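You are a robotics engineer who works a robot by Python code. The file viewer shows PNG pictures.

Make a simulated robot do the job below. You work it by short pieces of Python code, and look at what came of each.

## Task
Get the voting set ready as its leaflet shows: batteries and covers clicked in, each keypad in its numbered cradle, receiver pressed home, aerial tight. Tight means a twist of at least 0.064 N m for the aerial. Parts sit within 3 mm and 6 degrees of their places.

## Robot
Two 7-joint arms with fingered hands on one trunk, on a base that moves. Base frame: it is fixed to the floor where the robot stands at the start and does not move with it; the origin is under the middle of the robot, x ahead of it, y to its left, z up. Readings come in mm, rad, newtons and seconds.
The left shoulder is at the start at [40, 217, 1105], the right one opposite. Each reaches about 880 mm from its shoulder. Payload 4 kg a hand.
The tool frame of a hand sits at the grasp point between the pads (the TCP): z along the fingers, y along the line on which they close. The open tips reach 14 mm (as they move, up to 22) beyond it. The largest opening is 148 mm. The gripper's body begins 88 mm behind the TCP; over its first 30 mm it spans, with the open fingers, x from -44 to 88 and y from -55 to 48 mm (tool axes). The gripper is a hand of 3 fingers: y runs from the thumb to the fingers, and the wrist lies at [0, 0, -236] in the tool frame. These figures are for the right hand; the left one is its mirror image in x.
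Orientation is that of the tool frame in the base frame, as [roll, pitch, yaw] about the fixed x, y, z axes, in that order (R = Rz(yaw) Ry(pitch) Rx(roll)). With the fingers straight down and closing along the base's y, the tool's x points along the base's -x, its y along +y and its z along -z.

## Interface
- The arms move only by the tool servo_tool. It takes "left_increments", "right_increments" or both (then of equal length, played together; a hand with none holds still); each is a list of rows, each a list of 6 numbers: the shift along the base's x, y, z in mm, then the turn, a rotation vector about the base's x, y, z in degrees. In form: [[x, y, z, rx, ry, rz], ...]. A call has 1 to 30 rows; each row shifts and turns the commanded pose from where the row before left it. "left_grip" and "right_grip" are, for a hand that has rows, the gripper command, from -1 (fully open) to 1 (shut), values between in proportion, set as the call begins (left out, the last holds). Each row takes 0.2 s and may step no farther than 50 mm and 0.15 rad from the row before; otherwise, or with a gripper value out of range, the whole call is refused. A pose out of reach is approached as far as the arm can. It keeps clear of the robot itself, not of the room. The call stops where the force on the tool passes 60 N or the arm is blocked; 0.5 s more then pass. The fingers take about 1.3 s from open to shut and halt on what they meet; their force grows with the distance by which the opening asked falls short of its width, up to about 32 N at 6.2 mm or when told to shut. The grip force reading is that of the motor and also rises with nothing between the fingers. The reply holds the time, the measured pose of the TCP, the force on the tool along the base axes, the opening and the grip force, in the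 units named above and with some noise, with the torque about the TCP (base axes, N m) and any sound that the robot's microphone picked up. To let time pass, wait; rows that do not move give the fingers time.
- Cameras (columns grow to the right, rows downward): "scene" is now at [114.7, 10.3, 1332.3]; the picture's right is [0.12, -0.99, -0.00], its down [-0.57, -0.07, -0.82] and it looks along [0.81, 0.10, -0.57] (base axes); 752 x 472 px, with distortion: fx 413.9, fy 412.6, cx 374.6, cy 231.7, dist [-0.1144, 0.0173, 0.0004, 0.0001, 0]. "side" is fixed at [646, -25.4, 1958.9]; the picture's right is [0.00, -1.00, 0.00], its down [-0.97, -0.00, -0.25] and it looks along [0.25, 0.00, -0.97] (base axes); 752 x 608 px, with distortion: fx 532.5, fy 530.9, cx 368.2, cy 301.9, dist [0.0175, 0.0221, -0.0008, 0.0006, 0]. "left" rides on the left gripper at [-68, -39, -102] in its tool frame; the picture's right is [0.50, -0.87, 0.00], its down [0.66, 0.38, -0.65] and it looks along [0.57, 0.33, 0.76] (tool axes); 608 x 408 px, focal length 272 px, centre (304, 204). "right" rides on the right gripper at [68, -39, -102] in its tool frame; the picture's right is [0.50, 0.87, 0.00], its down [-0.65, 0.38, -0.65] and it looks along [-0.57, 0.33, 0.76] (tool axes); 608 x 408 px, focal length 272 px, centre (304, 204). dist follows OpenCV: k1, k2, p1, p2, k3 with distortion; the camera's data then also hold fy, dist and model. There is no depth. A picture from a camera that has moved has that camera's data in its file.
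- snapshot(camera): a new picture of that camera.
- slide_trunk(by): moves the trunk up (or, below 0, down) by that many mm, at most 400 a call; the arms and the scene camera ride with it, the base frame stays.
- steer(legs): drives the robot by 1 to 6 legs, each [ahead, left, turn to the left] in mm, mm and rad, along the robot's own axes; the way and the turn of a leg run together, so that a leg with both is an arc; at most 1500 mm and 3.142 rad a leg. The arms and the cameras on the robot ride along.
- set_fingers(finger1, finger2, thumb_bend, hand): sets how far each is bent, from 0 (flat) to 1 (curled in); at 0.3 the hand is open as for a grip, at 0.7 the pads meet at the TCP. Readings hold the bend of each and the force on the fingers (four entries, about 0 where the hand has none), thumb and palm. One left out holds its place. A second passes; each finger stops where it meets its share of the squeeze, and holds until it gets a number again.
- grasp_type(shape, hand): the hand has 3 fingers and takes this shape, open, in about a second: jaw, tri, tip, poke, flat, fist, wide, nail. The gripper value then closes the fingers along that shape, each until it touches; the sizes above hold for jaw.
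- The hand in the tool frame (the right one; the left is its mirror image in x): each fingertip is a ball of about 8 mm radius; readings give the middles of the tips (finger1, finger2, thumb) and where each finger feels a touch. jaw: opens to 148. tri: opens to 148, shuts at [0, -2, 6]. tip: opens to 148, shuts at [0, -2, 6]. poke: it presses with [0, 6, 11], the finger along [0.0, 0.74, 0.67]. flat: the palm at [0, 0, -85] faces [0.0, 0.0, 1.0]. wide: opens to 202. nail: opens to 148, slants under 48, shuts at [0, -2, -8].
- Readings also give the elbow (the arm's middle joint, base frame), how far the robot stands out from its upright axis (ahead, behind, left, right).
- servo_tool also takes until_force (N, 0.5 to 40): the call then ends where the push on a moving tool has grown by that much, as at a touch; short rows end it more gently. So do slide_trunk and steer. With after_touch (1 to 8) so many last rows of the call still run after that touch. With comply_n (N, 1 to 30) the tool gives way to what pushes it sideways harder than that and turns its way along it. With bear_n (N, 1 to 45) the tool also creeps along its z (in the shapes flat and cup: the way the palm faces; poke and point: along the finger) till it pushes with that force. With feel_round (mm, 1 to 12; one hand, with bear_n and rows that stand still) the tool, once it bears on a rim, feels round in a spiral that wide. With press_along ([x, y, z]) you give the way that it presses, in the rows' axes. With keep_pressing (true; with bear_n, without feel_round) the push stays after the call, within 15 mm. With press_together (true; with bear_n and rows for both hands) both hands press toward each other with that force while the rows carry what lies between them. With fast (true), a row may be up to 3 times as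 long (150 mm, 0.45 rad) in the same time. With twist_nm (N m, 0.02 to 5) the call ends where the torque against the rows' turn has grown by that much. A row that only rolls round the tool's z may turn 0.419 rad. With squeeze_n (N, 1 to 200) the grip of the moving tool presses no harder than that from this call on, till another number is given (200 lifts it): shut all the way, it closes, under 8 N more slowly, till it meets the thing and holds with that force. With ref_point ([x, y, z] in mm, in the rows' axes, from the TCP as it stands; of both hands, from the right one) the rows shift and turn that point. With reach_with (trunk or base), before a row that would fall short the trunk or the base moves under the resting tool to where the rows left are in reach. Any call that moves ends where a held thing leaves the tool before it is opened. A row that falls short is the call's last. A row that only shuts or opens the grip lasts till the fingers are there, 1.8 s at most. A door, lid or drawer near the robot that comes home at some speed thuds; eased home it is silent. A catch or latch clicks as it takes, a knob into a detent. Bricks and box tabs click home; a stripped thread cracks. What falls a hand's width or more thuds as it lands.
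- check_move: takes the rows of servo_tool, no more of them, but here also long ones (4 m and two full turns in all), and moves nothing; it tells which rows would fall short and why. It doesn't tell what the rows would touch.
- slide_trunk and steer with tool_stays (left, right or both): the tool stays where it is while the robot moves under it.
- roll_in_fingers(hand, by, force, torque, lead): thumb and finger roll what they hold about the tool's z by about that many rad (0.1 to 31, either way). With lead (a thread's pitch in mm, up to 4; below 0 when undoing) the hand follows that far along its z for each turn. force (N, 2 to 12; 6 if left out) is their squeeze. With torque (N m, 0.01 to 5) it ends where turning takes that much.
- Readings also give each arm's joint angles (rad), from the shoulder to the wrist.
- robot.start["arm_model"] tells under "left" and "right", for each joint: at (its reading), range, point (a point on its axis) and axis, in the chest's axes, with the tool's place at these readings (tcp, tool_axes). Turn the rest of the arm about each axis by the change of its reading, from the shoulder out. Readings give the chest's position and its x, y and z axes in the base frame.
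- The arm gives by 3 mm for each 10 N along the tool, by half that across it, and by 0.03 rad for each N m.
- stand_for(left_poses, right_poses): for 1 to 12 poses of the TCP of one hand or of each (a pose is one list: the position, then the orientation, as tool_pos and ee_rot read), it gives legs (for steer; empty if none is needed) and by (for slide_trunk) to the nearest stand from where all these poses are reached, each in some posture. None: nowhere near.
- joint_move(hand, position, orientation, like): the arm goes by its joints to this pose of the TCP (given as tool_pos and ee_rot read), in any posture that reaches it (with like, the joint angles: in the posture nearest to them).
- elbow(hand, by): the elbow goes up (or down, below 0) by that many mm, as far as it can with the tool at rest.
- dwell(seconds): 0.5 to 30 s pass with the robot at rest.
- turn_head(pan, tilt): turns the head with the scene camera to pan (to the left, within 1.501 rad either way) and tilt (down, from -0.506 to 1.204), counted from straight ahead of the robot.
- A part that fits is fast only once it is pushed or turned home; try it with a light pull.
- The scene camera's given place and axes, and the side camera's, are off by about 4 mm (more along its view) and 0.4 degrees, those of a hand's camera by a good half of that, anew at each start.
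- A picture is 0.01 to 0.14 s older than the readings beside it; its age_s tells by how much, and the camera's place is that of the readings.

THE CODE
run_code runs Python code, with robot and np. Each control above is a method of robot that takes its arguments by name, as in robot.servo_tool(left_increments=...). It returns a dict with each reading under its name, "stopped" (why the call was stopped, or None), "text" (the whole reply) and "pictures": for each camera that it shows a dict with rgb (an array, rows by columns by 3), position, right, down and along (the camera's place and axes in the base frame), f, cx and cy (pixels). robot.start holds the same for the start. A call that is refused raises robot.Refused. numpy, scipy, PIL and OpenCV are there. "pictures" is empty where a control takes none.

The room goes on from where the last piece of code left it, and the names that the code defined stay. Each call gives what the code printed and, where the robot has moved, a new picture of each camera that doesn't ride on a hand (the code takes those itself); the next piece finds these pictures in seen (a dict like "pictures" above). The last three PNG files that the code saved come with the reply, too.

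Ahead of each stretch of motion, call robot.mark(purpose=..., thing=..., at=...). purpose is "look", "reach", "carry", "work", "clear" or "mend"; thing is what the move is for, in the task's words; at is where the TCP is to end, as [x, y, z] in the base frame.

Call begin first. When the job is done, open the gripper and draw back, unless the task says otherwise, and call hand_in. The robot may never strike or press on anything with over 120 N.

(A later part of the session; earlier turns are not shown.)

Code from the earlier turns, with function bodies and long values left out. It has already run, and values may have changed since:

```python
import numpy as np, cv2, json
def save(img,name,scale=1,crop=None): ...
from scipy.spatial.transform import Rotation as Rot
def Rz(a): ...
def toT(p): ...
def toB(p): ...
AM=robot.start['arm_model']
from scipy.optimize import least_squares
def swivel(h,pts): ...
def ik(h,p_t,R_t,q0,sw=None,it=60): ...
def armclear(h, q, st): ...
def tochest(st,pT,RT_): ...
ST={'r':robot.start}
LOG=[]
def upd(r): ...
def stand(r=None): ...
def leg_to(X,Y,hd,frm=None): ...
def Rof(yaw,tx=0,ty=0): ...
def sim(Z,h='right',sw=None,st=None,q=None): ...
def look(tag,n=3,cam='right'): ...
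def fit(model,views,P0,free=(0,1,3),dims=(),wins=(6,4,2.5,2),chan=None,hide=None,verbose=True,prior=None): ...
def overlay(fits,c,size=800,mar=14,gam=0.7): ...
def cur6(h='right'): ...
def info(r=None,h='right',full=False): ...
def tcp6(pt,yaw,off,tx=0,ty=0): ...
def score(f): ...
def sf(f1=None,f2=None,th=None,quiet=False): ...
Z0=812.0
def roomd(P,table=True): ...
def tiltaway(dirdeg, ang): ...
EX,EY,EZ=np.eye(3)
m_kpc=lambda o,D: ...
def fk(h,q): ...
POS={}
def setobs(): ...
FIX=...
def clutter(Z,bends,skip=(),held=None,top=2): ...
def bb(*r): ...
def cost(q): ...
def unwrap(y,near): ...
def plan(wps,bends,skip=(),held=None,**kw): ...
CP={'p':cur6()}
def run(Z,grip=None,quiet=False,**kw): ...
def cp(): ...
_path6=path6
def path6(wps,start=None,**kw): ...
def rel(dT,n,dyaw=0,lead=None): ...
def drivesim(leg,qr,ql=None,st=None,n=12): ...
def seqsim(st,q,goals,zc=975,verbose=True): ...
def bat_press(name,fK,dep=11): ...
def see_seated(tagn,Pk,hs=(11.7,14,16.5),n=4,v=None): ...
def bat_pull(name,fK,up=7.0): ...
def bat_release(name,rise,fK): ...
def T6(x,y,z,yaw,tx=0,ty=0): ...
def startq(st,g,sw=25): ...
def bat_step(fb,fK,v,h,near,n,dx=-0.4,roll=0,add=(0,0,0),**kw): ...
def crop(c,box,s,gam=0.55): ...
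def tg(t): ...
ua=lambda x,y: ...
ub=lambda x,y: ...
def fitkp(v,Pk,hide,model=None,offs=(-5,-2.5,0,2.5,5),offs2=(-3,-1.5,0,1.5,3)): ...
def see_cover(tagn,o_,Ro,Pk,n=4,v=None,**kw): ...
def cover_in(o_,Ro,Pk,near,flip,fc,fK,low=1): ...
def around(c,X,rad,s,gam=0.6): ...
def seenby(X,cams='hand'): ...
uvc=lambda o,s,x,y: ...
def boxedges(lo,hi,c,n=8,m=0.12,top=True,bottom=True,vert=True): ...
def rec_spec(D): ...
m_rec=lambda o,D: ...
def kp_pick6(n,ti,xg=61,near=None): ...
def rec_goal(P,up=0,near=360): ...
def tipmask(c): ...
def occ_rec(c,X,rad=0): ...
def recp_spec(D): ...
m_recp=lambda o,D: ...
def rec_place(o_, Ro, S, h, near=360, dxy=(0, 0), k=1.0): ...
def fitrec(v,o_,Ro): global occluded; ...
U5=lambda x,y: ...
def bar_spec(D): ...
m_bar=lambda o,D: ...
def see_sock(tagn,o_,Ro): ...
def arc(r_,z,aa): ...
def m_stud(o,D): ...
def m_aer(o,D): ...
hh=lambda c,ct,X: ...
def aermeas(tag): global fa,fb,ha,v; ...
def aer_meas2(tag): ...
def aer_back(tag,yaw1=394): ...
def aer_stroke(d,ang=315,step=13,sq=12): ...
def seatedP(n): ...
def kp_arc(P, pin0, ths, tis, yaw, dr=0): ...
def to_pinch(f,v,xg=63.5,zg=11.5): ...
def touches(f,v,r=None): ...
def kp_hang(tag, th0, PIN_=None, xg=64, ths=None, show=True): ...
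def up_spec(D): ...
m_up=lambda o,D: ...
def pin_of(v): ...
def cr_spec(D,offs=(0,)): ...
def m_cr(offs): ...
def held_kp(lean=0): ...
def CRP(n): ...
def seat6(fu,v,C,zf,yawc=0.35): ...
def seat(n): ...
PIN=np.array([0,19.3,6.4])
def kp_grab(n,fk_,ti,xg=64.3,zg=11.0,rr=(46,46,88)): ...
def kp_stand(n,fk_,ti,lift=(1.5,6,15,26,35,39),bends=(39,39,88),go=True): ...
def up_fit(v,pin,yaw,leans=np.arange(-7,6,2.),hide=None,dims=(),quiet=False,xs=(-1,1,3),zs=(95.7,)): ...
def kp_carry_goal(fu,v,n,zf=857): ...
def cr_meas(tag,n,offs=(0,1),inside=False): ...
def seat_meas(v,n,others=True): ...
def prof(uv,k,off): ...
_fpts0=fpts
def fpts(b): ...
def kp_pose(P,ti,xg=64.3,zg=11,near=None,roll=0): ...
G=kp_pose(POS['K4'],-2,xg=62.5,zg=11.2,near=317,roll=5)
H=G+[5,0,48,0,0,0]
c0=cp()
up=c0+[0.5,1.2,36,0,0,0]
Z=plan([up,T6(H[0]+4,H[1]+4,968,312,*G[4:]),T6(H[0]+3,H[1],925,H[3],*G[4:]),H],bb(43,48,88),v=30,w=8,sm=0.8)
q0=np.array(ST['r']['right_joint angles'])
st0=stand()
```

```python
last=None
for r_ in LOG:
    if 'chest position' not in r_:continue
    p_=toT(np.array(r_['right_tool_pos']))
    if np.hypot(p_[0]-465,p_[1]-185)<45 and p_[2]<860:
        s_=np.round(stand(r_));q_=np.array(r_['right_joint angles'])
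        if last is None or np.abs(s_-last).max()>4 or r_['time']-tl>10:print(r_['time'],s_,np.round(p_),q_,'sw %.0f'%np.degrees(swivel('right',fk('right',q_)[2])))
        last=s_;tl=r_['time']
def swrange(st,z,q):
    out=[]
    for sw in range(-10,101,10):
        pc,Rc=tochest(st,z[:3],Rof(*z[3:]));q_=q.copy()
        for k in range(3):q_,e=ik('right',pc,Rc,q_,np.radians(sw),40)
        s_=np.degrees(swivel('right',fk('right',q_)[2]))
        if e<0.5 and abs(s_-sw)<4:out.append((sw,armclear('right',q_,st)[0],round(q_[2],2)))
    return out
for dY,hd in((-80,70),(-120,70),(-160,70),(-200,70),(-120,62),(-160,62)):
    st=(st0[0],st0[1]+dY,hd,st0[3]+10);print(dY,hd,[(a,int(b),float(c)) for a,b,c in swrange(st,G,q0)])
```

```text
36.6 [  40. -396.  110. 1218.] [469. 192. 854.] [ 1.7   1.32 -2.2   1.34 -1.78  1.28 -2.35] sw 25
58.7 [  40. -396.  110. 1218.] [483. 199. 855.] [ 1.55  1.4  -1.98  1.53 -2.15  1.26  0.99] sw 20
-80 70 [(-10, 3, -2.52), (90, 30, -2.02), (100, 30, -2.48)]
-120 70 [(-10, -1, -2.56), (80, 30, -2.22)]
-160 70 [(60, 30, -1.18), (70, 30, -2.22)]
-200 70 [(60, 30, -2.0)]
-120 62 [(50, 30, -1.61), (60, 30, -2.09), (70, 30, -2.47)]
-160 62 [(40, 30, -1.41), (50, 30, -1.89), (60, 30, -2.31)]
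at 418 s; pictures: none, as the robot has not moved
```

```python
print(np.round(AM['right']['axis'],2),np.round(AM['right']['point']),AM['right']['at'])
def family(st,z,q):
    # walk the self-motion in both directions from one solution
    pc,Rc=tochest(st,z[:3],Rof(*z[3:]));lo,hi=np.array(AM['right']['range']).T;out=[]
    def res(q_,q3):
        p,R,_,_=fk('right',q_);return np.r_[p-pc,200*Rot.from_matrix(R@Rc.T).as_rotvec(),100*(q_[2]-q3)]
    for q3 in(-2.5,-2.3,-2.1,-1.9,-1.7,-1.5,-1.3,-1.1):
        got=[]
        for q1 in(0.6,1.3,2.2):
            x0=np.clip(np.array([q1,1.7,q3,0.9,-1.2,1.2,-1.2]),lo+.01,hi-.01);s=least_squares(res,x0,args=(q3,),bounds=(lo,hi))
            if np.abs(s.fun).max()<0.3 and not any(np.abs(s.x-g_).max()<0.05 for g_ in got):got.append(s.x)
        for g_ in got:
            p,R,pts,ax=fk('right',g_);Rc_=Rz(np.radians(st[2]));o=np.array([st[0],st[1],st[3]])+Rc_@[5,0,0];P=np.vstack([np.linspace(pts[1],pts[3],8),np.linspace(pts[3],pts[5],8)])@Rc_.T+o
            cl=(roomd(P)['leaflet']-np.r_[[62]*8,np.linspace(62,48,8)]).min()
            print('    sw %.0f'%np.degrees(swivel('right',pts)),'leaflet %.0f'%cl,np.round(g_,2))
for dY,hd in((-100,70),(-160,70),(-130,62)):
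    st=(st0[0],st0[1]+dY,hd,st0[3]);print(dY,hd);family(st,G,q0)
```

```text
[[ 0.   -1.    0.  ]
 [ 0.39 -0.   -0.92]
 [ 0.64 -0.71  0.28]
 [-0.45 -0.06  0.89]
 [ 0.49  0.81  0.31]
 [-0.09  0.86 -0.5 ]
 [ 0.01  0.   -1.  ]] [[  35. -146.    1.]
 [  35. -216.    1.]
 [ 105. -294.   31.]
 [ 288. -456.  112.]
 [ 354. -401.  150.]
 [ 447. -247.  208.]
 [ 448. -247.  154.]] [1.96995, 0.79657, -1.4776, 1.75283, -2.1293, 2.40454, 1.68302]
-100 70
    sw 86 leaflet 83 [ 0.98  1.5  -2.5   0.74 -0.35  1.03 -1.35]
    sw -9 leaflet -3 [ 2.57  2.04 -2.5   0.74 -2.31  1.66 -1.18]
    sw 84 leaflet 82 [ 0.83  1.51 -2.3   0.74 -0.41  1.04 -1.32]
    sw 81 leaflet 81 [ 0.67  1.52 -2.1   0.74 -0.46  1.04 -1.31]
    sw 80 leaflet 80 [ 0.49  1.52 -1.9   0.74 -0.49  1.04 -1.29]
    sw 78 leaflet 80 [ 0.32  1.52 -1.7   0.74 -0.53  1.05 -1.28]
    sw 76 leaflet 79 [ 0.15  1.52 -1.5   0.74 -0.56  1.05 -1.26]
    sw 75 leaflet 78 [-0.03  1.52 -1.3   0.74 -0.6   1.05 -1.25]
    sw 73 leaflet 77 [-0.2   1.52 -1.1   0.74 -0.64  1.06 -1.24]
-160 70
    sw 69 leaflet 87 [ 1.27  1.52 -2.5   0.87 -0.72  0.98 -1.04]
    sw 67 leaflet 86 [ 1.1   1.53 -2.3   0.87 -0.76  0.99 -1.03]
    sw 66 leaflet 85 [ 0.92  1.53 -2.1   0.87 -0.8   1.   -1.02]
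    sw 64 leaflet 84 [ 0.74  1.53 -1.9   0.87 -0.82  1.   -1.01]
    sw 63 leaflet 83 [ 0.56  1.54 -1.7   0.87 -0.85  1.01 -1.  ]
    sw 62 leaflet 82 [ 0.37  1.54 -1.5   0.87 -0.87  1.01 -0.99]
    sw 61 leaflet 82 [ 0.19  1.54 -1.3   0.87 -0.89  1.02 -0.98]
    sw 60 leaflet 81 [ 0.01  1.53 -1.1   0.87 -0.92  1.03 -0.98]
-130 62
    sw 65 leaflet 78 [ 1.32  1.38 -2.5   0.8  -0.8   1.04 -1.05]
    sw 60 leaflet 74 [ 1.2   1.4  -2.3   0.8  -0.91  1.07 -1.02]
    sw 56 leaflet 71 [ 1.07  1.42 -2.1   0.8  -1.01  1.09 -0.99]
    sw 52 leaflet 68 [ 0.93  1.43 -1.9   0.8  -1.09  1.12 -0.97]
    sw 49 leaflet 65 [ 0.79  1.43 -1.7   0.8  -1.16  1.14 -0.96]
    sw 45 leaflet 61 [ 0.64  1.43 -1.5   0.8  -1.23  1.16 -0.95]
    sw 42 leaflet 58 [ 0.5   1.43 -1.3   0.8  -1.31  1.19 -0.94]
    sw 38 leaflet 55 [ 0.36  1.42 -1.1   0.8  -1.38  1.22 -0.93]
at 418 s; pictures: none, as the robot has not moved
```

```python
last=None
for r_ in LOG:
    if 'chest position' in r_:
        s_=np.round(stand(r_))
        if last is None or np.abs(s_-last)[:3].max()>15:print(r_['time'],s_);last=s_
def staysim(st_a,st_b,z,q,n=14):
    out=[]
    for s in np.linspace(0,1,n):
        st=tuple(np.array(st_a)*(1-s)+np.array(st_b)*s);pc,Rc=tochest(st,z[:3],Rof(*z[3:]));q,e=ik('right',pc,Rc,q,None,25);out.append((e,armclear('right',q,st)[0]))
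    print('  stay: maxerr %.1f minclear %d'%(max(o[0] for o in out),min(o[1] for o in out)),q,'sw %.0f'%np.degrees(swivel('right',fk('right',q)[2])));return q
HI=T6(H[0]-8,H[1]+12,968,308,*G[4:])
Z1=path6([up,HI],v=30,w=8,sm=0.8);q1=sim(Z1)
for Y_,hd in((320,62),(310,58),(330,55),(310,70)):
    st=(-313,Y_,hd,st0[3]);print(st);q2=staysim(st0,st,HI,q1)
    Z2=_path6([H,G],start=HI,v=20);q3=sim(Z2,st=st,q=q2)
    Z3=_path6([G+[20,20,100,0,0,0],T6(440,280,975,280),T6(381,276,965,270.5,0,3),T6(381,276,934,270.5,0,3)],start=G,v=25);sim(Z3,st=st,q=q3)
```

```text
2.1 [  95. -407.   68. 1221.]
4.9 [  38. -396.  110. 1220.]
83.0 [-427.  678.   51. 1265.]
135.1 [-313.  730.   67. 1267.]
230.7 [-312.  443.   70. 1287.]
  sim sw=None: rows 8 maxerr 0.0 minclear 114 leaflet @row 0; end q [ 1.22  1.91 -1.99  0.83 -1.33  1.46 -1.12] sw 42 q7 range -1.12..-0.04
(-313, 320, 62, np.float64(1281.0))
  stay: maxerr 0.0 minclear 132 [ 1.08  1.7  -1.51  1.12 -1.7   1.53 -0.67] sw 23
  sim sw=None: rows 10 maxerr 0.0 minclear 30 sill @row 9; end q [ 0.85  1.44 -1.81  0.79 -1.09  1.12 -1.  ] sw 52 q7 range -1.00..-0.67
  sim sw=None: rows 16 maxerr 0.0 minclear 32 sill @row 0; end q [ 1.23  1.64 -1.65  1.53 -1.88  1.41  0.53] sw 20 q7 range -0.99..0.53
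(-313, 310, 58, np.float64(1281.0))
  stay: maxerr 0.0 minclear 128 [ 1.11  1.59 -1.43  1.11 -1.83  1.61 -0.65] sw 16
  sim sw=None: rows 10 maxerr 0.0 minclear 30 sill @row 9; end q [ 0.82  1.36 -1.57  0.78 -1.37  1.23 -0.92] sw 38 q7 range -0.92..-0.65
  sim sw=None: rows 16 maxerr 0.0 minclear 32 sill @row 0; end q [ 1.17  1.52 -1.52  1.49 -1.95  1.48  0.53] sw 16 q7 range -0.92..0.53
(-313, 330, 55, np.float64(1281.0))
  stay: maxerr 0.0 minclear 121 [ 1.13  1.53 -1.42  1.07 -1.88  1.65 -0.7 ] sw 14
  sim sw=None: rows 10 maxerr 0.0 minclear 30 sill @row 9; end q [ 0.83  1.31 -1.5   0.72 -1.46  1.29 -0.97] sw 33 q7 range -0.97..-0.70
  sim sw=None: rows 16 maxerr 0.0 minclear 32 sill @row 0; end q [ 1.16  1.48 -1.49  1.47 -1.97  1.51  0.49] sw 14 q7 range -0.97..0.49
(-313, 310, 70, np.float64(1281.0))
  stay: maxerr 0.0 minclear 132 [ 1.09  1.86 -1.69  1.15 -1.51  1.4  -0.68] sw 33
  sim sw=None: rows 10 maxerr 0.0 minclear 30 sill @row 9; end q [ 1.12  1.52 -2.45  0.82 -0.58  0.99 -1.17] sw 75 q7 range -1.17..-0.69
  sim sw=None: rows 16 maxerr 0.0 minclear 32 sill @row 0; end q [ 1.34  1.82 -1.8   1.56 -1.84  1.35  0.53] sw 23 q7 range -1.16..0.53
at 418 s; pictures: none, as the robot has not moved
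```

```python
print(clutter(Z1[2:],bb(43,48,88),top=3))
leg=leg_to(-313.5,320,62);print(leg);drivesim(leg,q1)
robot.mark(purpose='reach',thing='keypad 4',at=toB(G[:3]).tolist())
r=run(Z1,squeeze_n=32)
r=upd(robot.steer(legs=[leg],tool_stays='right'));CP['p']=cur6();info();print(stand(),np.array(r['right_joint angles']))
```

```text
[('S6', 17.8, 0, 17), ('S5', 18.4, 0, 17), ('sill', 75.6, 6, 53)]
[-110.45590835406249, -49.2541474319535, -0.13714907366335186]
   [-313.  441.   70. 1281.] (132, 'window') (401, 'farwall') [441. 170. 968.]
   [-312.  419.   68. 1281.] (138, 'window') (415, 'farwall') [435. 130. 968.]
   [-312.  397.   67. 1281.] (139, 'leaflet') (430, 'farwall') [429.  89. 968.]
   [-311.  375.   66. 1281.] (140, 'leaflet') (444, 'farwall') [421.  49. 968.]
   [-312.  353.   64. 1281.] (148, 'leaflet') (459, 'farwall') [412.   9. 968.]
   [-313.  331.   63. 1281.] (162, 'leaflet') (474, 'farwall') [402. -31. 968.]
   [-314.  320.   62. 1281.] (171, 'leaflet') (482, 'farwall') [397. -51. 968.]
t 420.0 stop None | [437.91 170.7  966.68 307.95   2.02   5.18] | F [-0.19  0.07 -0.5 ] M [ 0.02 -0.01 -0.02] w 98.5 gf 0.1
   ff [0.0, 0.1, 0.1, 0.0, 0.0, 0.0] tips [[37.6, 20.9, 5.8], [-42.4, 24.6, 5.9], [-0.2, -87.0, 4.2]] | q7 -1.13 sw 42 clear (135, 'window')
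   miss [-3.19  0.41 -1.32 -0.05  0.13  0.14] | tcp reading miss [-1.13  0.11 -0.8 ]
t 423.0 stop None | [440.98 173.87 967.46 308.07   1.89   5.43] | F [ 0.65  0.28 -0.3 ] M [-0.02  0.03  0.  ] w 98.5 gf 0.0
   ff [0.0, 0.1, 0.0, 0.0, 0.0, 0.0] tips [[37.6, 20.9, 5.8], [-42.4, 24.6, 5.9], [-0.2, -87.0, 4.2]] | q7 -0.66 sw 24 clear (133, 'window')
(np.float64(-311.68550546765704), np.float64(322.9344161256264), np.float64(62.1439892560732), np.float64(1282.3)) [ 1.05  1.71 -1.49  1.14 -1.68  1.52 -0.66]
at 423 s; pictures: scene, side
```

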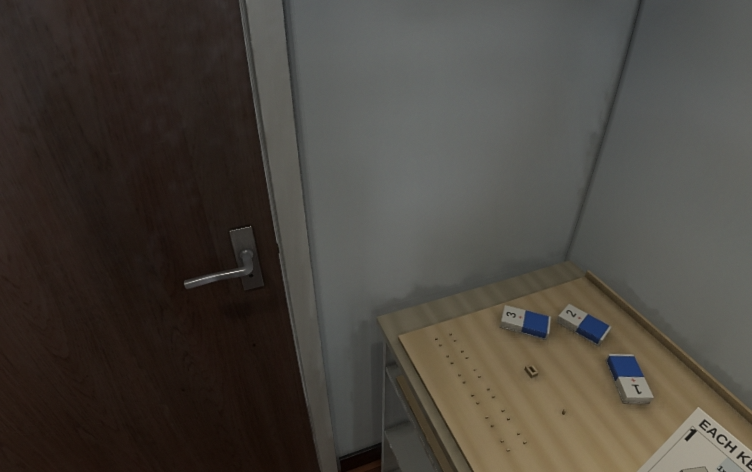

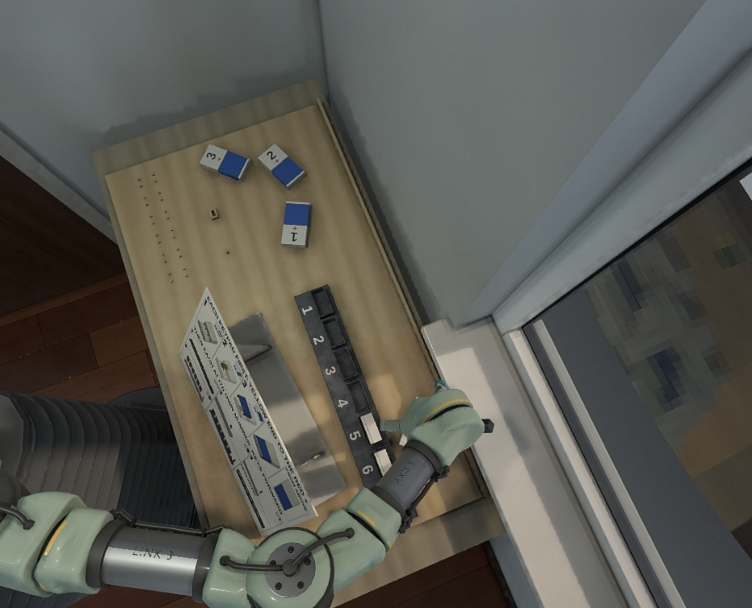

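```python
r=sf(44,44,93)
v=look('P4a',4);save(crop(v,(0,0,608,408),1.6,0.7),'a.png')
fk_=fitkp(v,POS['K4'],None,model=m_kpc);save(overlay(fk_,v),'b.png')
f5=seat_meas(v,5)
Z=plan([T6(H[0]+1,H[1]+1,935,H[3],*G[4:]),H,G],bb(44,44,93),v=22,sm=0.8);print(clutter(Z,bb(44,44,93),top=6))
```

```text
t 424.7 stop None | [440.61 173.29 966.89 308.07   1.96   5.42] | F [ 0.61 -0.35  0.6 ] M [0.   0.03 0.03] w 105.8 gf 0.0
   ff [0.1, 0.0, 0.0, 0.1, 0.0, 0.0] tips [[38.6, 22.0, 5.4], [-40.4, 23.3, 5.9], [0.4, -91.7, 2.1]] | q7 -0.67 sw 24 clear (133, 'window')
   >> ['right_mean force: [0.06, -0.1, 0.15]']
  kp [(117, [472.7, 190.0, 812.5, 227.3]), (77, [470.0, 186.5, 813.2, 227.1]), (77, [470.0, 186.4, 813.2, 227.1])]
  seat 5 [(120, [360.7, 202.6, 824.1, 0.3, 0.0, 0.8]), (103, [362.0, 202.6, 824.8, 0.4, 0.0, -0.3]), (100, [361.9, 202.7, 824.7, 0.3, 0.0, -0.3])]
  sim sw=None: rows 9 maxerr 0.0 minclear 30 sill @row 8; end q [ 0.82  1.44 -1.8   0.79 -1.07  1.11 -1.  ] sw 53 q7 range -1.00..-0.68
  clutter [('K4', 1.4, 7, 35), ('cradles', 2.9, 8, 28), ('lip', 4.2, 6, 53)]
  check: every row is in reach
[('K4', 1.4, 8, 35), ('cradles', 2.9, 9, 28), ('lip', 4.2, 7, 53), ('barplate', 4.4, 9, 34), ('S5', 6.2, 9, 23), ('S6', 8.9, 9, 23)]
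at 425 s; pictures: scene, side, a.png, b.png
```

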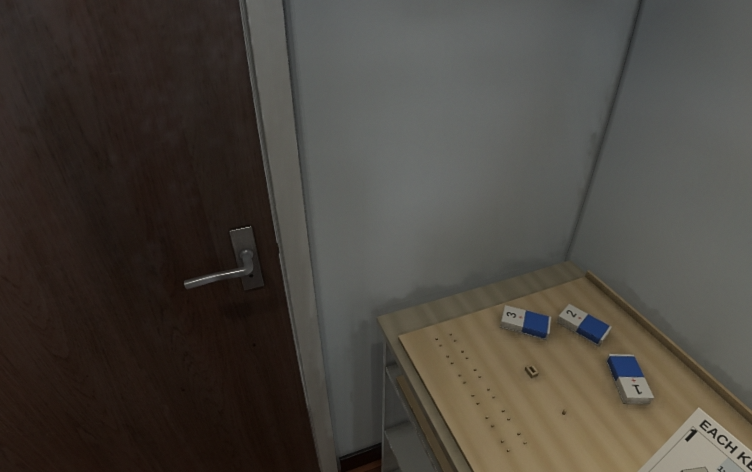

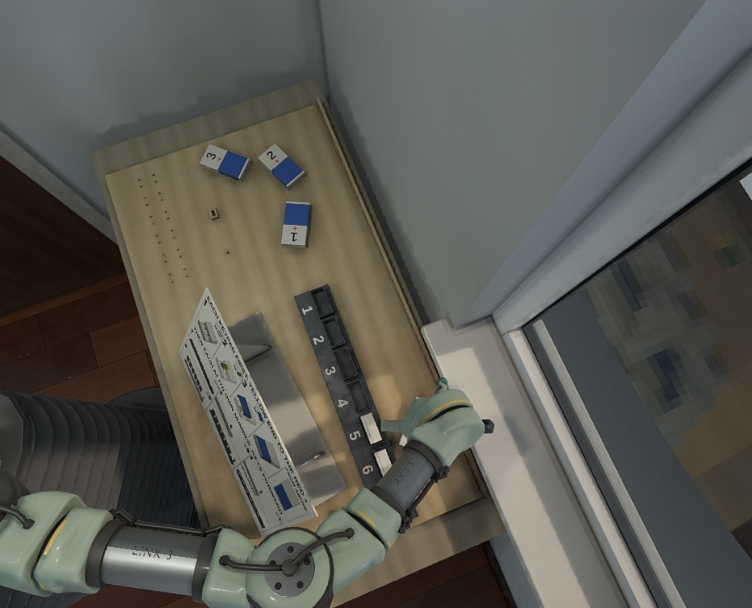

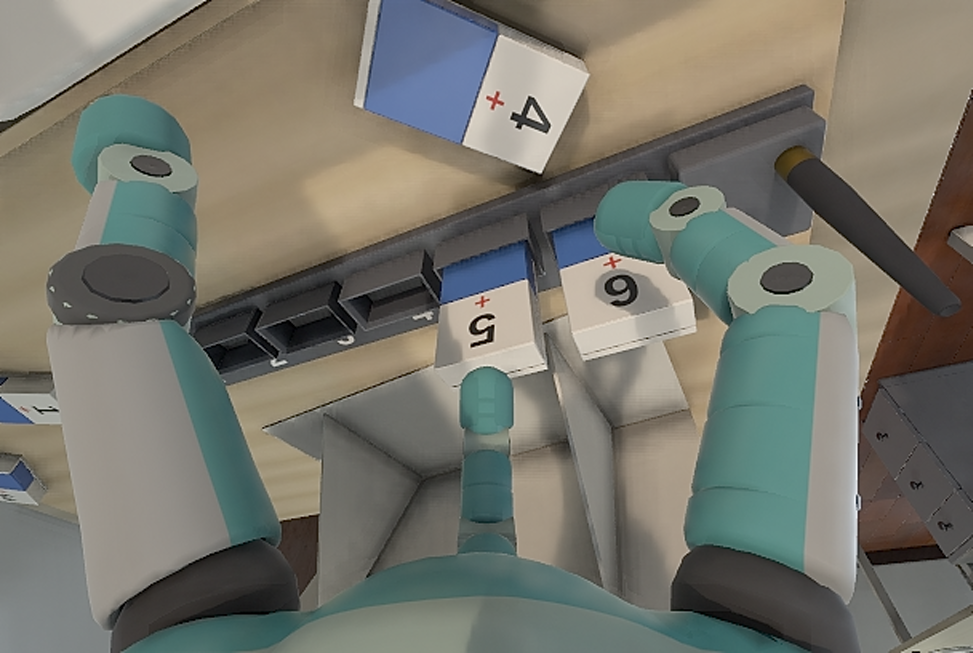

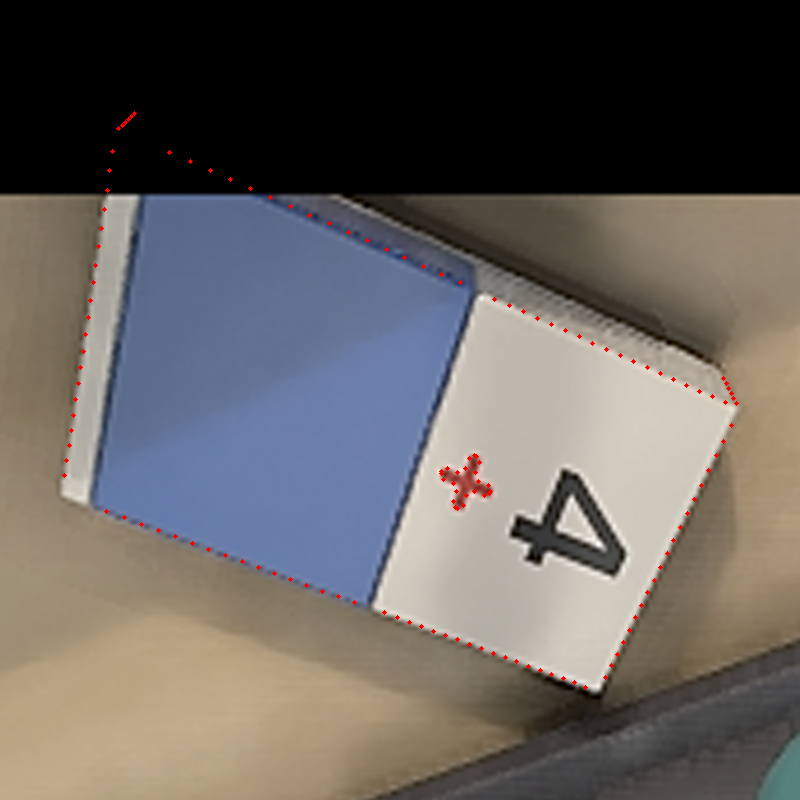

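```python
POS['K4']=np.r_[472.7,190.2,Z0,227.4,0,0];setobs()
G=kp_pose(POS['K4'],-2,xg=62.5,zg=11.2,near=317,roll=5)
m=G+[1,0,24,0,0,0]
Z=path6([T6(G[0]+5,G[1]+1,935,G[3],*G[4:]),G+[3,0,60,0,0,0],m],v=22,sm=0.8);print(clutter(Z,bb(44.5,46.6,92),top=5))
r=run(Z)
v=look('P4b',4);save(crop(v,(0,0,608,408),1.6,0.7),'a.png')
fk_=fitkp(v,POS['K4'],None,model=m_kpc,offs=(-2.5,0,2.5),offs2=(-1.5,0,1.5));save(overlay(fk_,v),'b.png');print('to pinch',to_pinch(fk_,v,62.5,10.6))
f5=seat_meas(v,5)
```

```text
[('K4', 6.6, 8, 17), ('S5', 6.6, 8, 23), ('lip', 6.7, 8, 53), ('S6', 9.5, 8, 23), ('cradles', 11.0, 8, 33)]
t 426.7 stop None | [444.46 156.9  852.72 317.21   2.15   5.02] | F [-0.12  0.8  -0.3 ] M [-0.01  0.01  0.03] w 105.8 gf 0.0
   ff [0.1, 0.0, 0.0, 0.1, 0.0, 0.0] tips [[38.6, 22.0, 5.4], [-40.4, 23.3, 5.9], [0.4, -91.7, 2.1]] | q7 -0.95 sw 48 clear (57, 'sill')
   miss [-0.53 -1.3  -0.18 -0.19  0.24 -0.01] | tcp reading miss [ 0.27 -1.37  0.8 ]
  kp [(121, [473.4, 190.2, 812.5, 227.5]), (91, [470.4, 187.2, 812.3, 227.6]), (91, [470.4, 187.2, 812.3, 227.6])]
to pinch [  0.4    1.14 -23.9 ]
  seat 5 [(42, [352.4, 208.6, 820.1, 1.3, 0.0, 0.5]), (42, [357.2, 205.8, 821.4, -2.9, 0.0, 0.0]), (42, [357.4, 205.6, 821.6, -2.7, 0.0, 0.1])]
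at 427 s; pictures: scene, side, a.png, b.png
```

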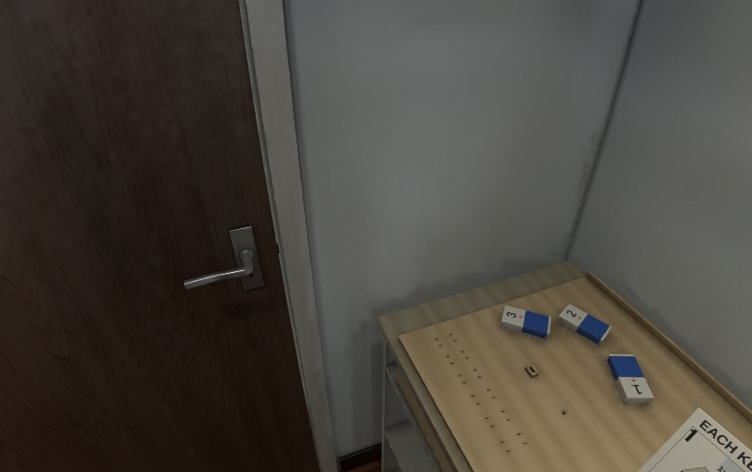

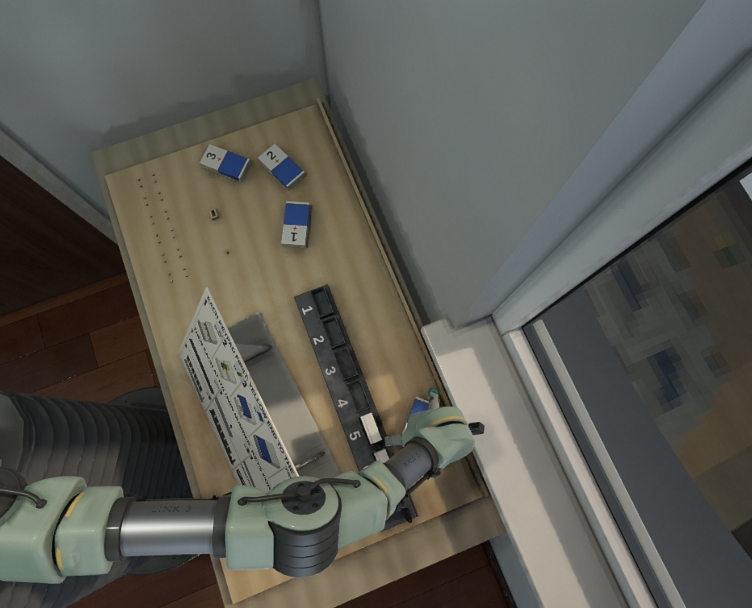

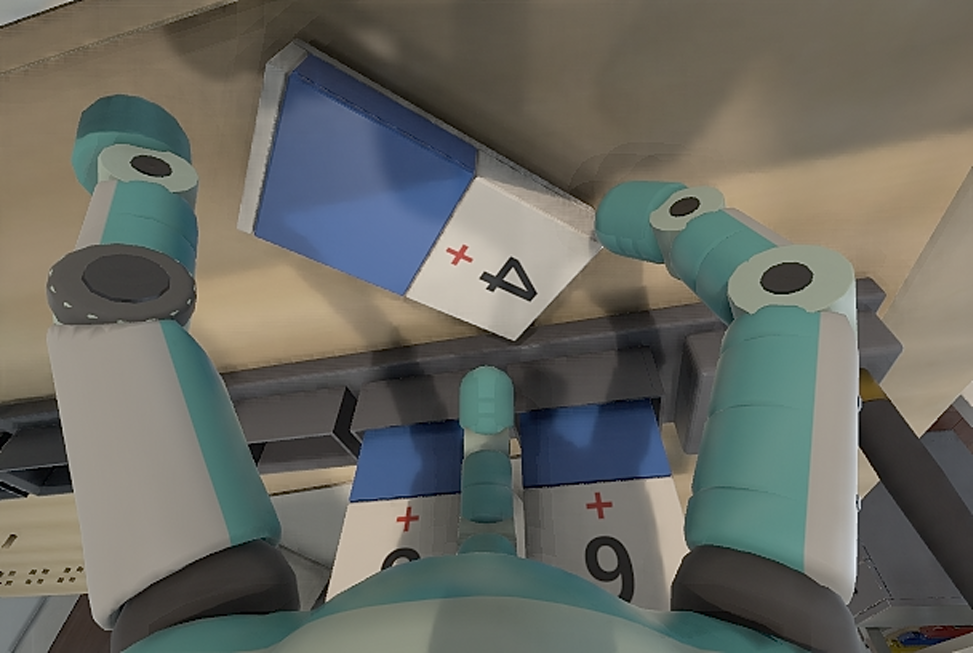

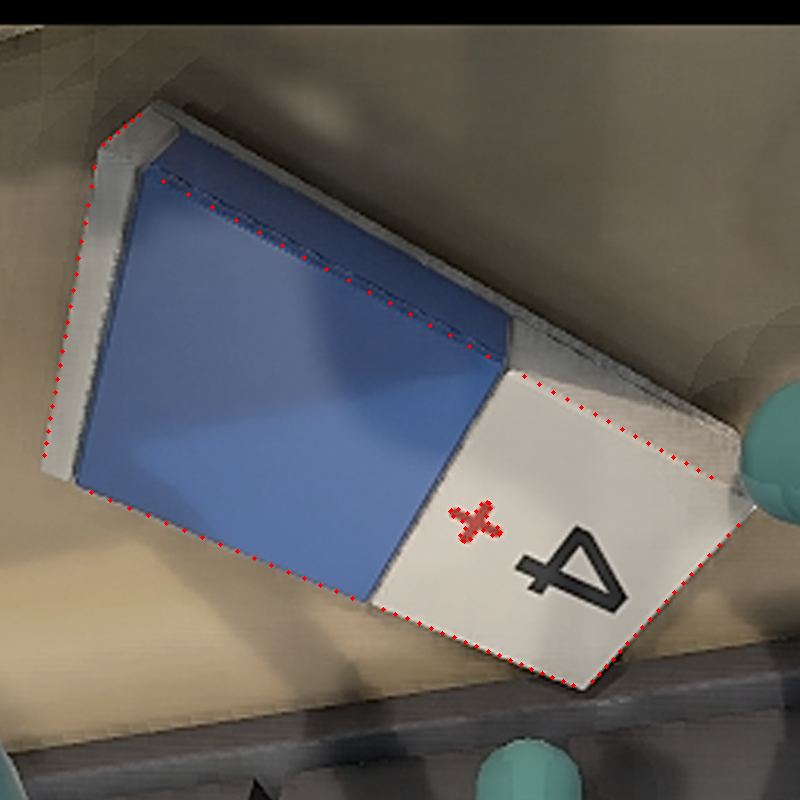

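```python
d=to_pinch(fk_,v,62.7,12.0);c6=cur6();d=d+0.5*(c6[:3]-cp()[:3]);d[:2]+=[0.4,-0.3];print(d)
r=run(rel(d,6),squeeze_n=5,until_force=2.5)
v=look('P4c',4);f=fitkp(v,POS['K4'],None,model=m_kpc,offs=(-2.5,0,2.5),offs2=(-1.5,0,1.5));d=to_pinch(f,v,62.7,12.0);print('to pinch',d)
if not r['stopped'] and abs(d[2])<1.6 and np.hypot(d[0],d[1])<2.2:
    r=sf(24,24)
    v=look('P4g',4);fk_=fitkp(v,np.r_[f['P'][:4],0,0],None,model=m_kpc,offs=(-2.5,0,2.5),offs2=(-1.5,0,1.5));touches(fk_,v)
save(crop(v,(0,0,608,408),1.6,0.7),'a.png')
```

```text
[  0.41   0.11 -22.61]
t 428.4 stop None | [444.49 156.63 831.51 317.31   2.11   5.1 ] | F [-0.17 -0.15  0.8 ] M [0.   0.01 0.  ] w 105.8 gf 0.1
   ff [0.0, 0.0, 0.1, 0.0, 0.0, 0.0] tips [[38.6, 22.0, 5.4], [-40.4, 23.3, 5.9], [0.4, -91.7, 2.1]] | q7 -1.00 sw 52 clear (36, 'sill')
   miss [-0.89 -1.54  1.19 -0.07  0.18  0.06] | tcp reading miss [-0.27 -1.72  0.38]
  kp [(124, [472.7, 189.9, 813.1, 227.6]), (82, [471.6, 188.9, 813.1, 227.8]), (81, [473.5, 190.9, 812.9, 227.7])]
to pinch [-0.43  0.91 -0.67]
t 429.8 stop None | [444.69 156.36 831.63 317.3    2.1    5.05] | F [ 0.3   0.21 -0.4 ] M [-0.03  0.01 -0.01] w 101.6 gf 1.0
   ff [1.1, 1.0, 0.1, 0.1, 0.0, 0.0] tips [[33.0, 19.2, 6.8], [-34.9, 19.4, 6.5], [0.1, -93.2, 1.2]] | q7 -1.00 sw 52 clear (36, 'sill')
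   >> ['right_mean force: [-0.1, 0.01, 0.03]', 'right_touch: [[25.4, 19.1, 8.0], [-28.7, 19.7, 6.2], -]']
  kp [(124, [473.4, 190.0, 813.1, 227.9]), (87, [470.5, 186.7, 813.1, 228.0]), (83, [474.1, 191.1, 812.9, 228.0])]
  touch in kp [[63.8, 25.7, 9.0], [63.7, -28.0, 15.6]] tips in kp [[64.0, 33.4, 9.5], [63.3, -34.2, 15.9]]
at 430 s; pictures: scene, side, a.png
```

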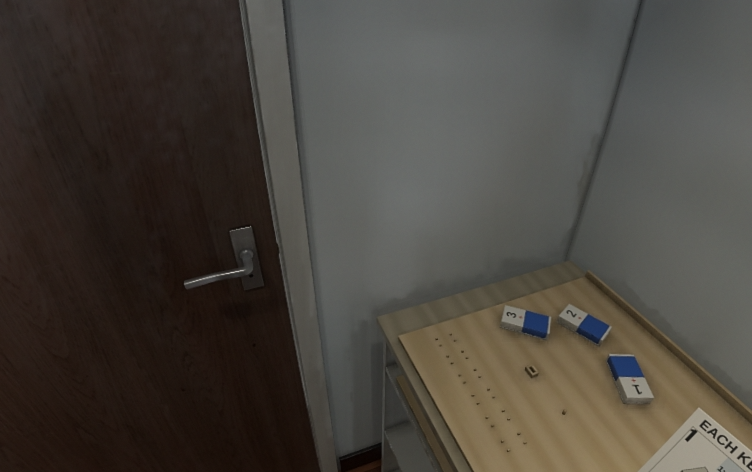

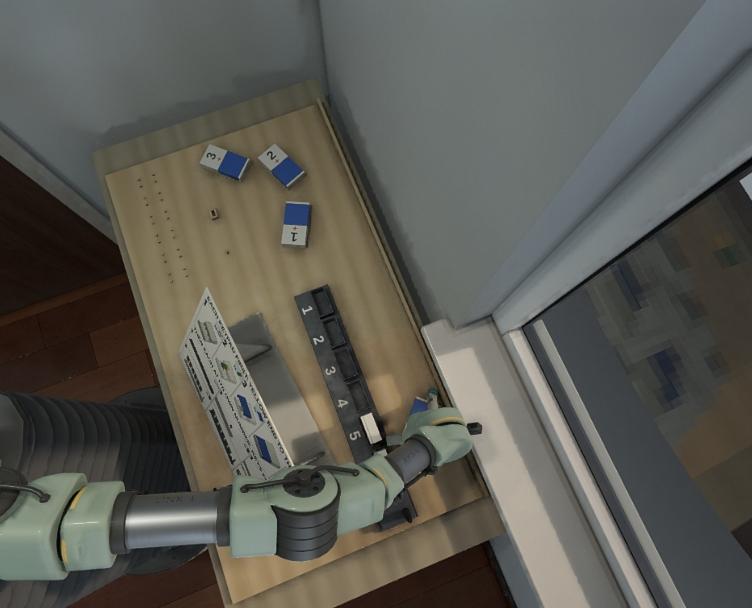

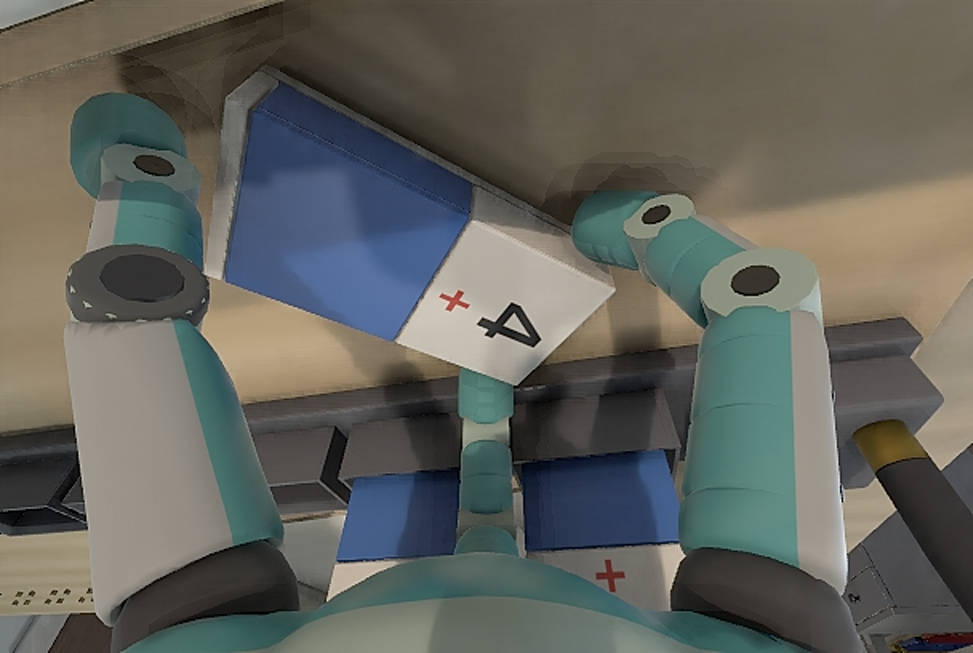

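```python
def kp_stand2(n,fk_,frac,t0,dyaw=0,lift=(2,7,16,27,36,40),bends=(39,39,93),go=True):
    PK=np.r_[fk_['P'][:2],Z0,fk_['P'][3],0,0];c0=cp();pin0=c0[:3]+Rof(*c0[3:])@PIN;PK[:2]+=(c0-cur6())[:2]
    a=np.radians(PK[3]);u=np.array([np.cos(a),np.sin(a),0]);E=np.r_[PK[:2],Z0]-30.6*u;d=pin0-E;x,z=d@u,d[2];Z=[]
    for th in t0:
        c,s=np.cos(np.radians(th)),np.sin(np.radians(th))
        pt=pin0+frac*((x*c-z*s)-x)*u+((x*s+z*c)-z)*EZ
        Z.append(tcp6(pt,c0[3]+dyaw*s,PIN,*(c0[4:]*c)))
    Z=np.array(Z);Z[0]=c0;Z=np.vstack([Z]+[Z[-1]+[0,0,h,0,0,0] for h in lift]);sim(Z);print('  clutter',clutter(Z,bb(*bends),skip=(n,),top=4))
    if not go:return Z
    r=run(Z);del POS[n];setobs()
    v=look(n+'up',4);fu=up_fit(v,*pin_of(v));touches(fu,v);save(crop(v,(0,0,608,408),1.6,0.7),'a.png');save(overlay(fu,v),'b.png');return fu,v
Z=kp_stand2('K4',fk_,0.3,[0,2,7,14,22,31,40,49,58,68,80],dyaw=-6,lift=(5,12,22,33,42,46),go=False);print(np.round(Z,1))
```

```text
sim sw=None: rows 16 maxerr 0.0 minclear 35 sill @row 0; end q [ 1.08  1.67 -1.53  1.1  -1.72  1.44 -0.67] sw 24 q7 range -0.99..-0.66
  clutter [('lip', 3.0, 2, 53), ('sill', 3.7, 6, 53), ('cradles', 6.5, 0, 28), ('S5', 8.3, 0, 23)]
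[[445.2 157.6 830.6 317.4   2.    5.1]
 [445.3 157.7 833.9 317.1   2.    5.1]
 [445.8 157.9 842.  316.6   2.    5. ]
 [446.7 158.6 853.  315.9   1.9   4.9]
 [448.  159.7 865.  315.1   1.9   4.7]
 [449.9 161.4 877.3 314.3   1.7   4.3]
 [452.1 163.5 888.3 313.5   1.5   3.9]
 [454.6 166.  897.5 312.8   1.3   3.3]
 [457.3 168.8 904.7 312.3   1.1   2.7]
 [460.4 172.2 910.3 311.8   0.7   1.9]
 [464.4 176.5 913.3 311.4   0.3   0.9]
 [464.4 176.5 918.3 311.4   0.3   0.9]
 [464.4 176.5 925.3 311.4   0.3   0.9]
 [464.4 176.5 935.3 311.4   0.3   0.9]
 [464.4 176.5 946.3 311.4   0.3   0.9]
 [464.4 176.5 955.3 311.4   0.3   0.9]
 [464.4 176.5 959.3 311.4   0.3   0.9]]
at 430 s; pictures: none, as the robot has not moved
```

```python
c0=cp();pin0=c0[:3]+Rof(*c0[3:])@PIN;Z=[]
for h in(0,3,10,20,32,44,56,67,77,85,92,100,110,121,129,132):
    s=min(1,h/88.);c=np.sqrt(1-s*s)*0.6+0.4*(1-s)
    Z.append(tcp6(pin0+[-1.0*s,16*(h/132.)**1.5,h],c0[3]-6*s,PIN,*(c0[4:]*c)))
Z=np.array(Z);Z[0]=c0;sim(Z);cl=clutter(Z[2:],bb(39,39,93),skip=('K4',),top=5);print(cl)
if min(c_[1] for c_ in cl)>3.4:
    robot.mark(purpose='carry',thing='keypad 4',at=toB(np.array([380,275.5,934.])).tolist())
    r=run(Z);del POS['K4'];setobs()
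    v=look('K4up',4);pin,yw=pin_of(v);fu=up_fit(v,pin,yw+6,zs=(94.5,));touches(fu,v);save(crop(v,(0,0,608,408),1.6,0.7),'a.png');save(overlay(fu,v),'b.png')
```

```text
sim sw=None: rows 15 maxerr 0.0 minclear 35 sill @row 0; end q [ 1.02  1.74 -1.49  1.25 -1.71  1.38 -0.57] sw 26 q7 range -0.99..-0.56
[('lip', 3.7, 1, 53), ('S5', 6.6, 3, 23), ('cradles', 8.7, 0, 29), ('sill', 9.7, 4, 53), ('S6', 10.7, 0, 23)]
t 433.3 stop stopped in row 15 (right hand): the held thing left the tool; the commanded pose is now the measured one | [445.97 171.31 955.15 311.35  -0.09  -0.01] | F [-0.05 -0.95  0.6 ] M [-0.    0.04  0.03] w 103.7 gf 0.1
   ff [0.1, 0.0, 0.1, 0.1, 0.0, 0.0] tips [[31.4, 17.6, 7.4], [-33.2, 18.2, 7.1], [-0.3, -95.8, -0.4]] | q7 -0.57 sw 27 clear (136, 'window')
   >> ['stopped in row 15 (right hand): the held thing left the tool; the commanded pose is now the measured one']
   miss [ 0.91 -1.06 -8.13 -0.   -0.09 -0.01] | tcp reading miss [ 0.14 -1.23 -7.88]
  up [(52, 0.7), (48, -2.9), (48, 1.3), (47, 3.6), (45, 3.2)] P [433.11 160.82 856.5   46.73   0.62   0.78]
  touch in kp [] tips in kp [[-5.3, -30.8, 91.6], [0.2, 33.6, 91.2]]
at 433 s; pictures: scene, side, a.png, b.png
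```

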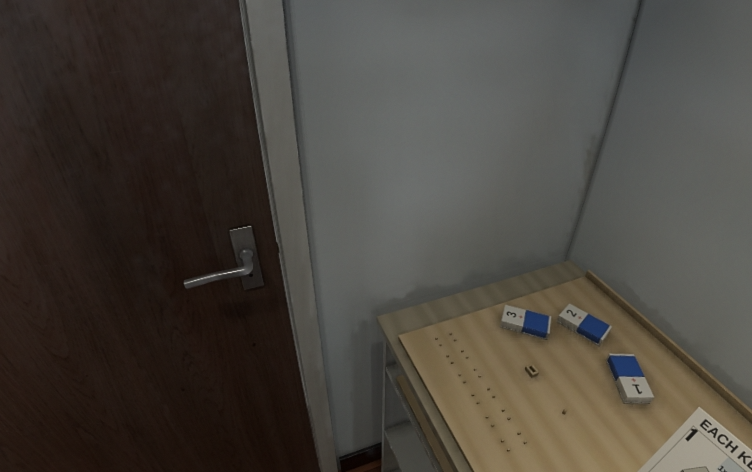

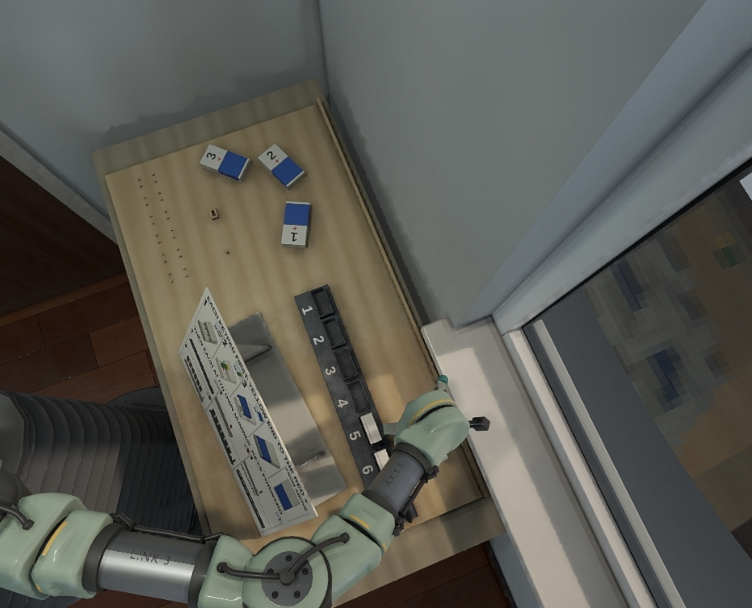

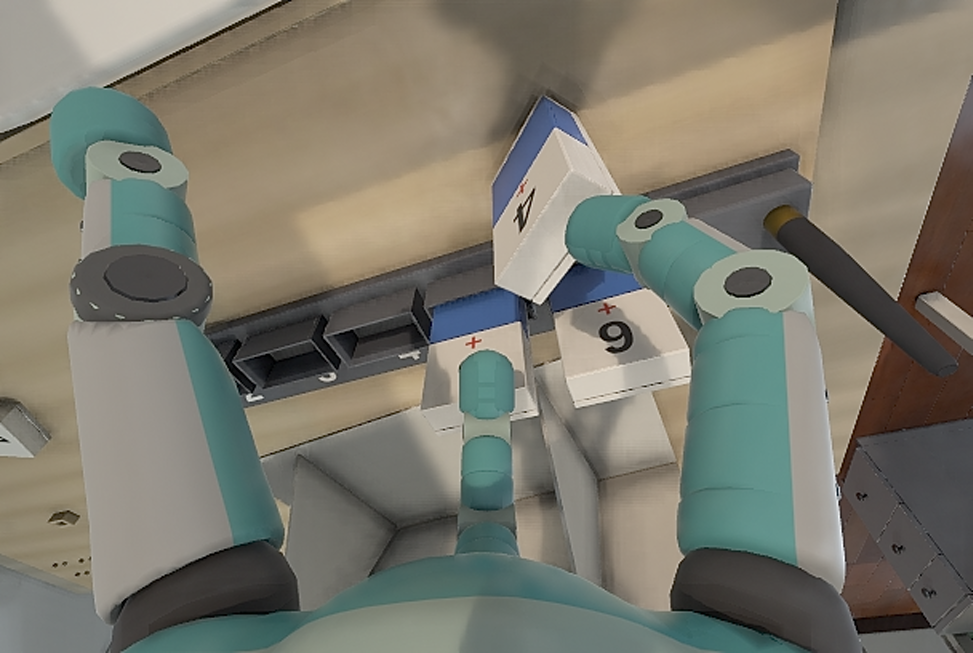

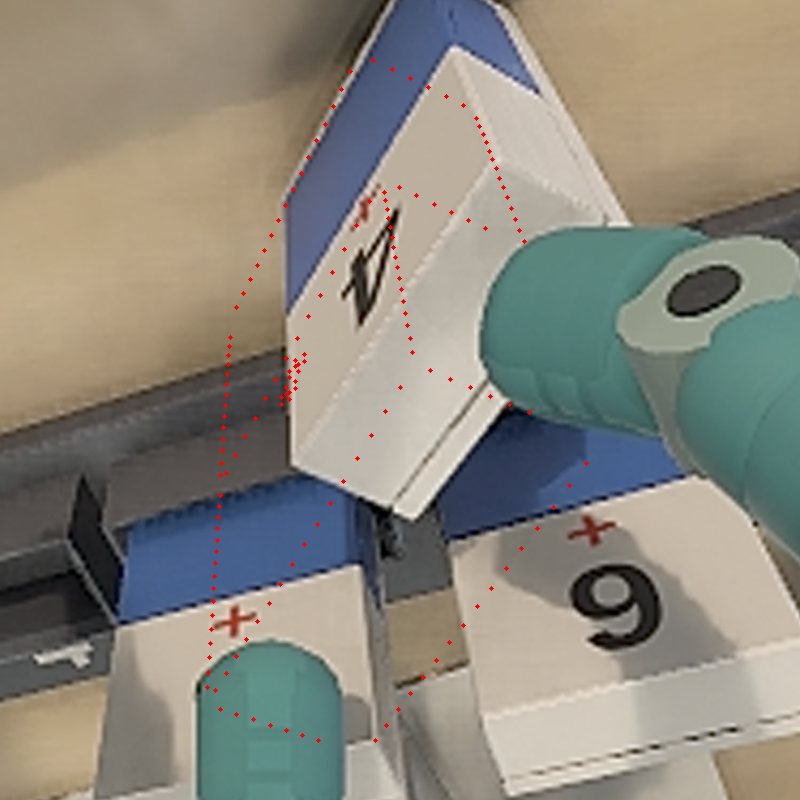

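```python
v=look('K4s',4);res=[]
for dx in np.arange(-12,13,3.):
    for dy in np.arange(-12,13,3.):
        for yw in(42,48):
            f=fit(m_up,[v],[436+dx,160+dy,812.5,yw,0,0],free=(0,1,3),wins=(4,2.5,1.5),verbose=False);res.append((score(f),f))
res.sort(key=lambda t:-t[0]);print([(round(s),np.round(f['P'][:4],1).tolist()) for s,f in res[:6]])
fu=fit(m_up,[v],res[0][1]['P'],free=(0,1,2,3,4,5),wins=(2,1.5));print(score(fu));save(overlay(fu,v),'b.png')
print(cur6(),pin_of(v))
```

```text
[(142, [434.7, 148.3, 812.5, 44.1]), (141, [434.7, 148.3, 812.5, 44.1]), (140, [434.7, 148.3, 812.5, 44.1]), (140, [434.7, 148.3, 812.5, 44.1]), (140, [434.7, 148.3, 812.5, 44.1]), (139, [434.7, 148.3, 812.5, 44.1])]
fit [434.44 148.14 812.65  44.09   0.1    0.29] {} n 165 med 0.25 in 0.84
137.85982
[445.97 171.31 955.15 311.35  -0.09  -0.01] (array([431.94, 160.15, 947.92]), np.float64(41.35450293076536))
at 433 s; pictures: b.png
```

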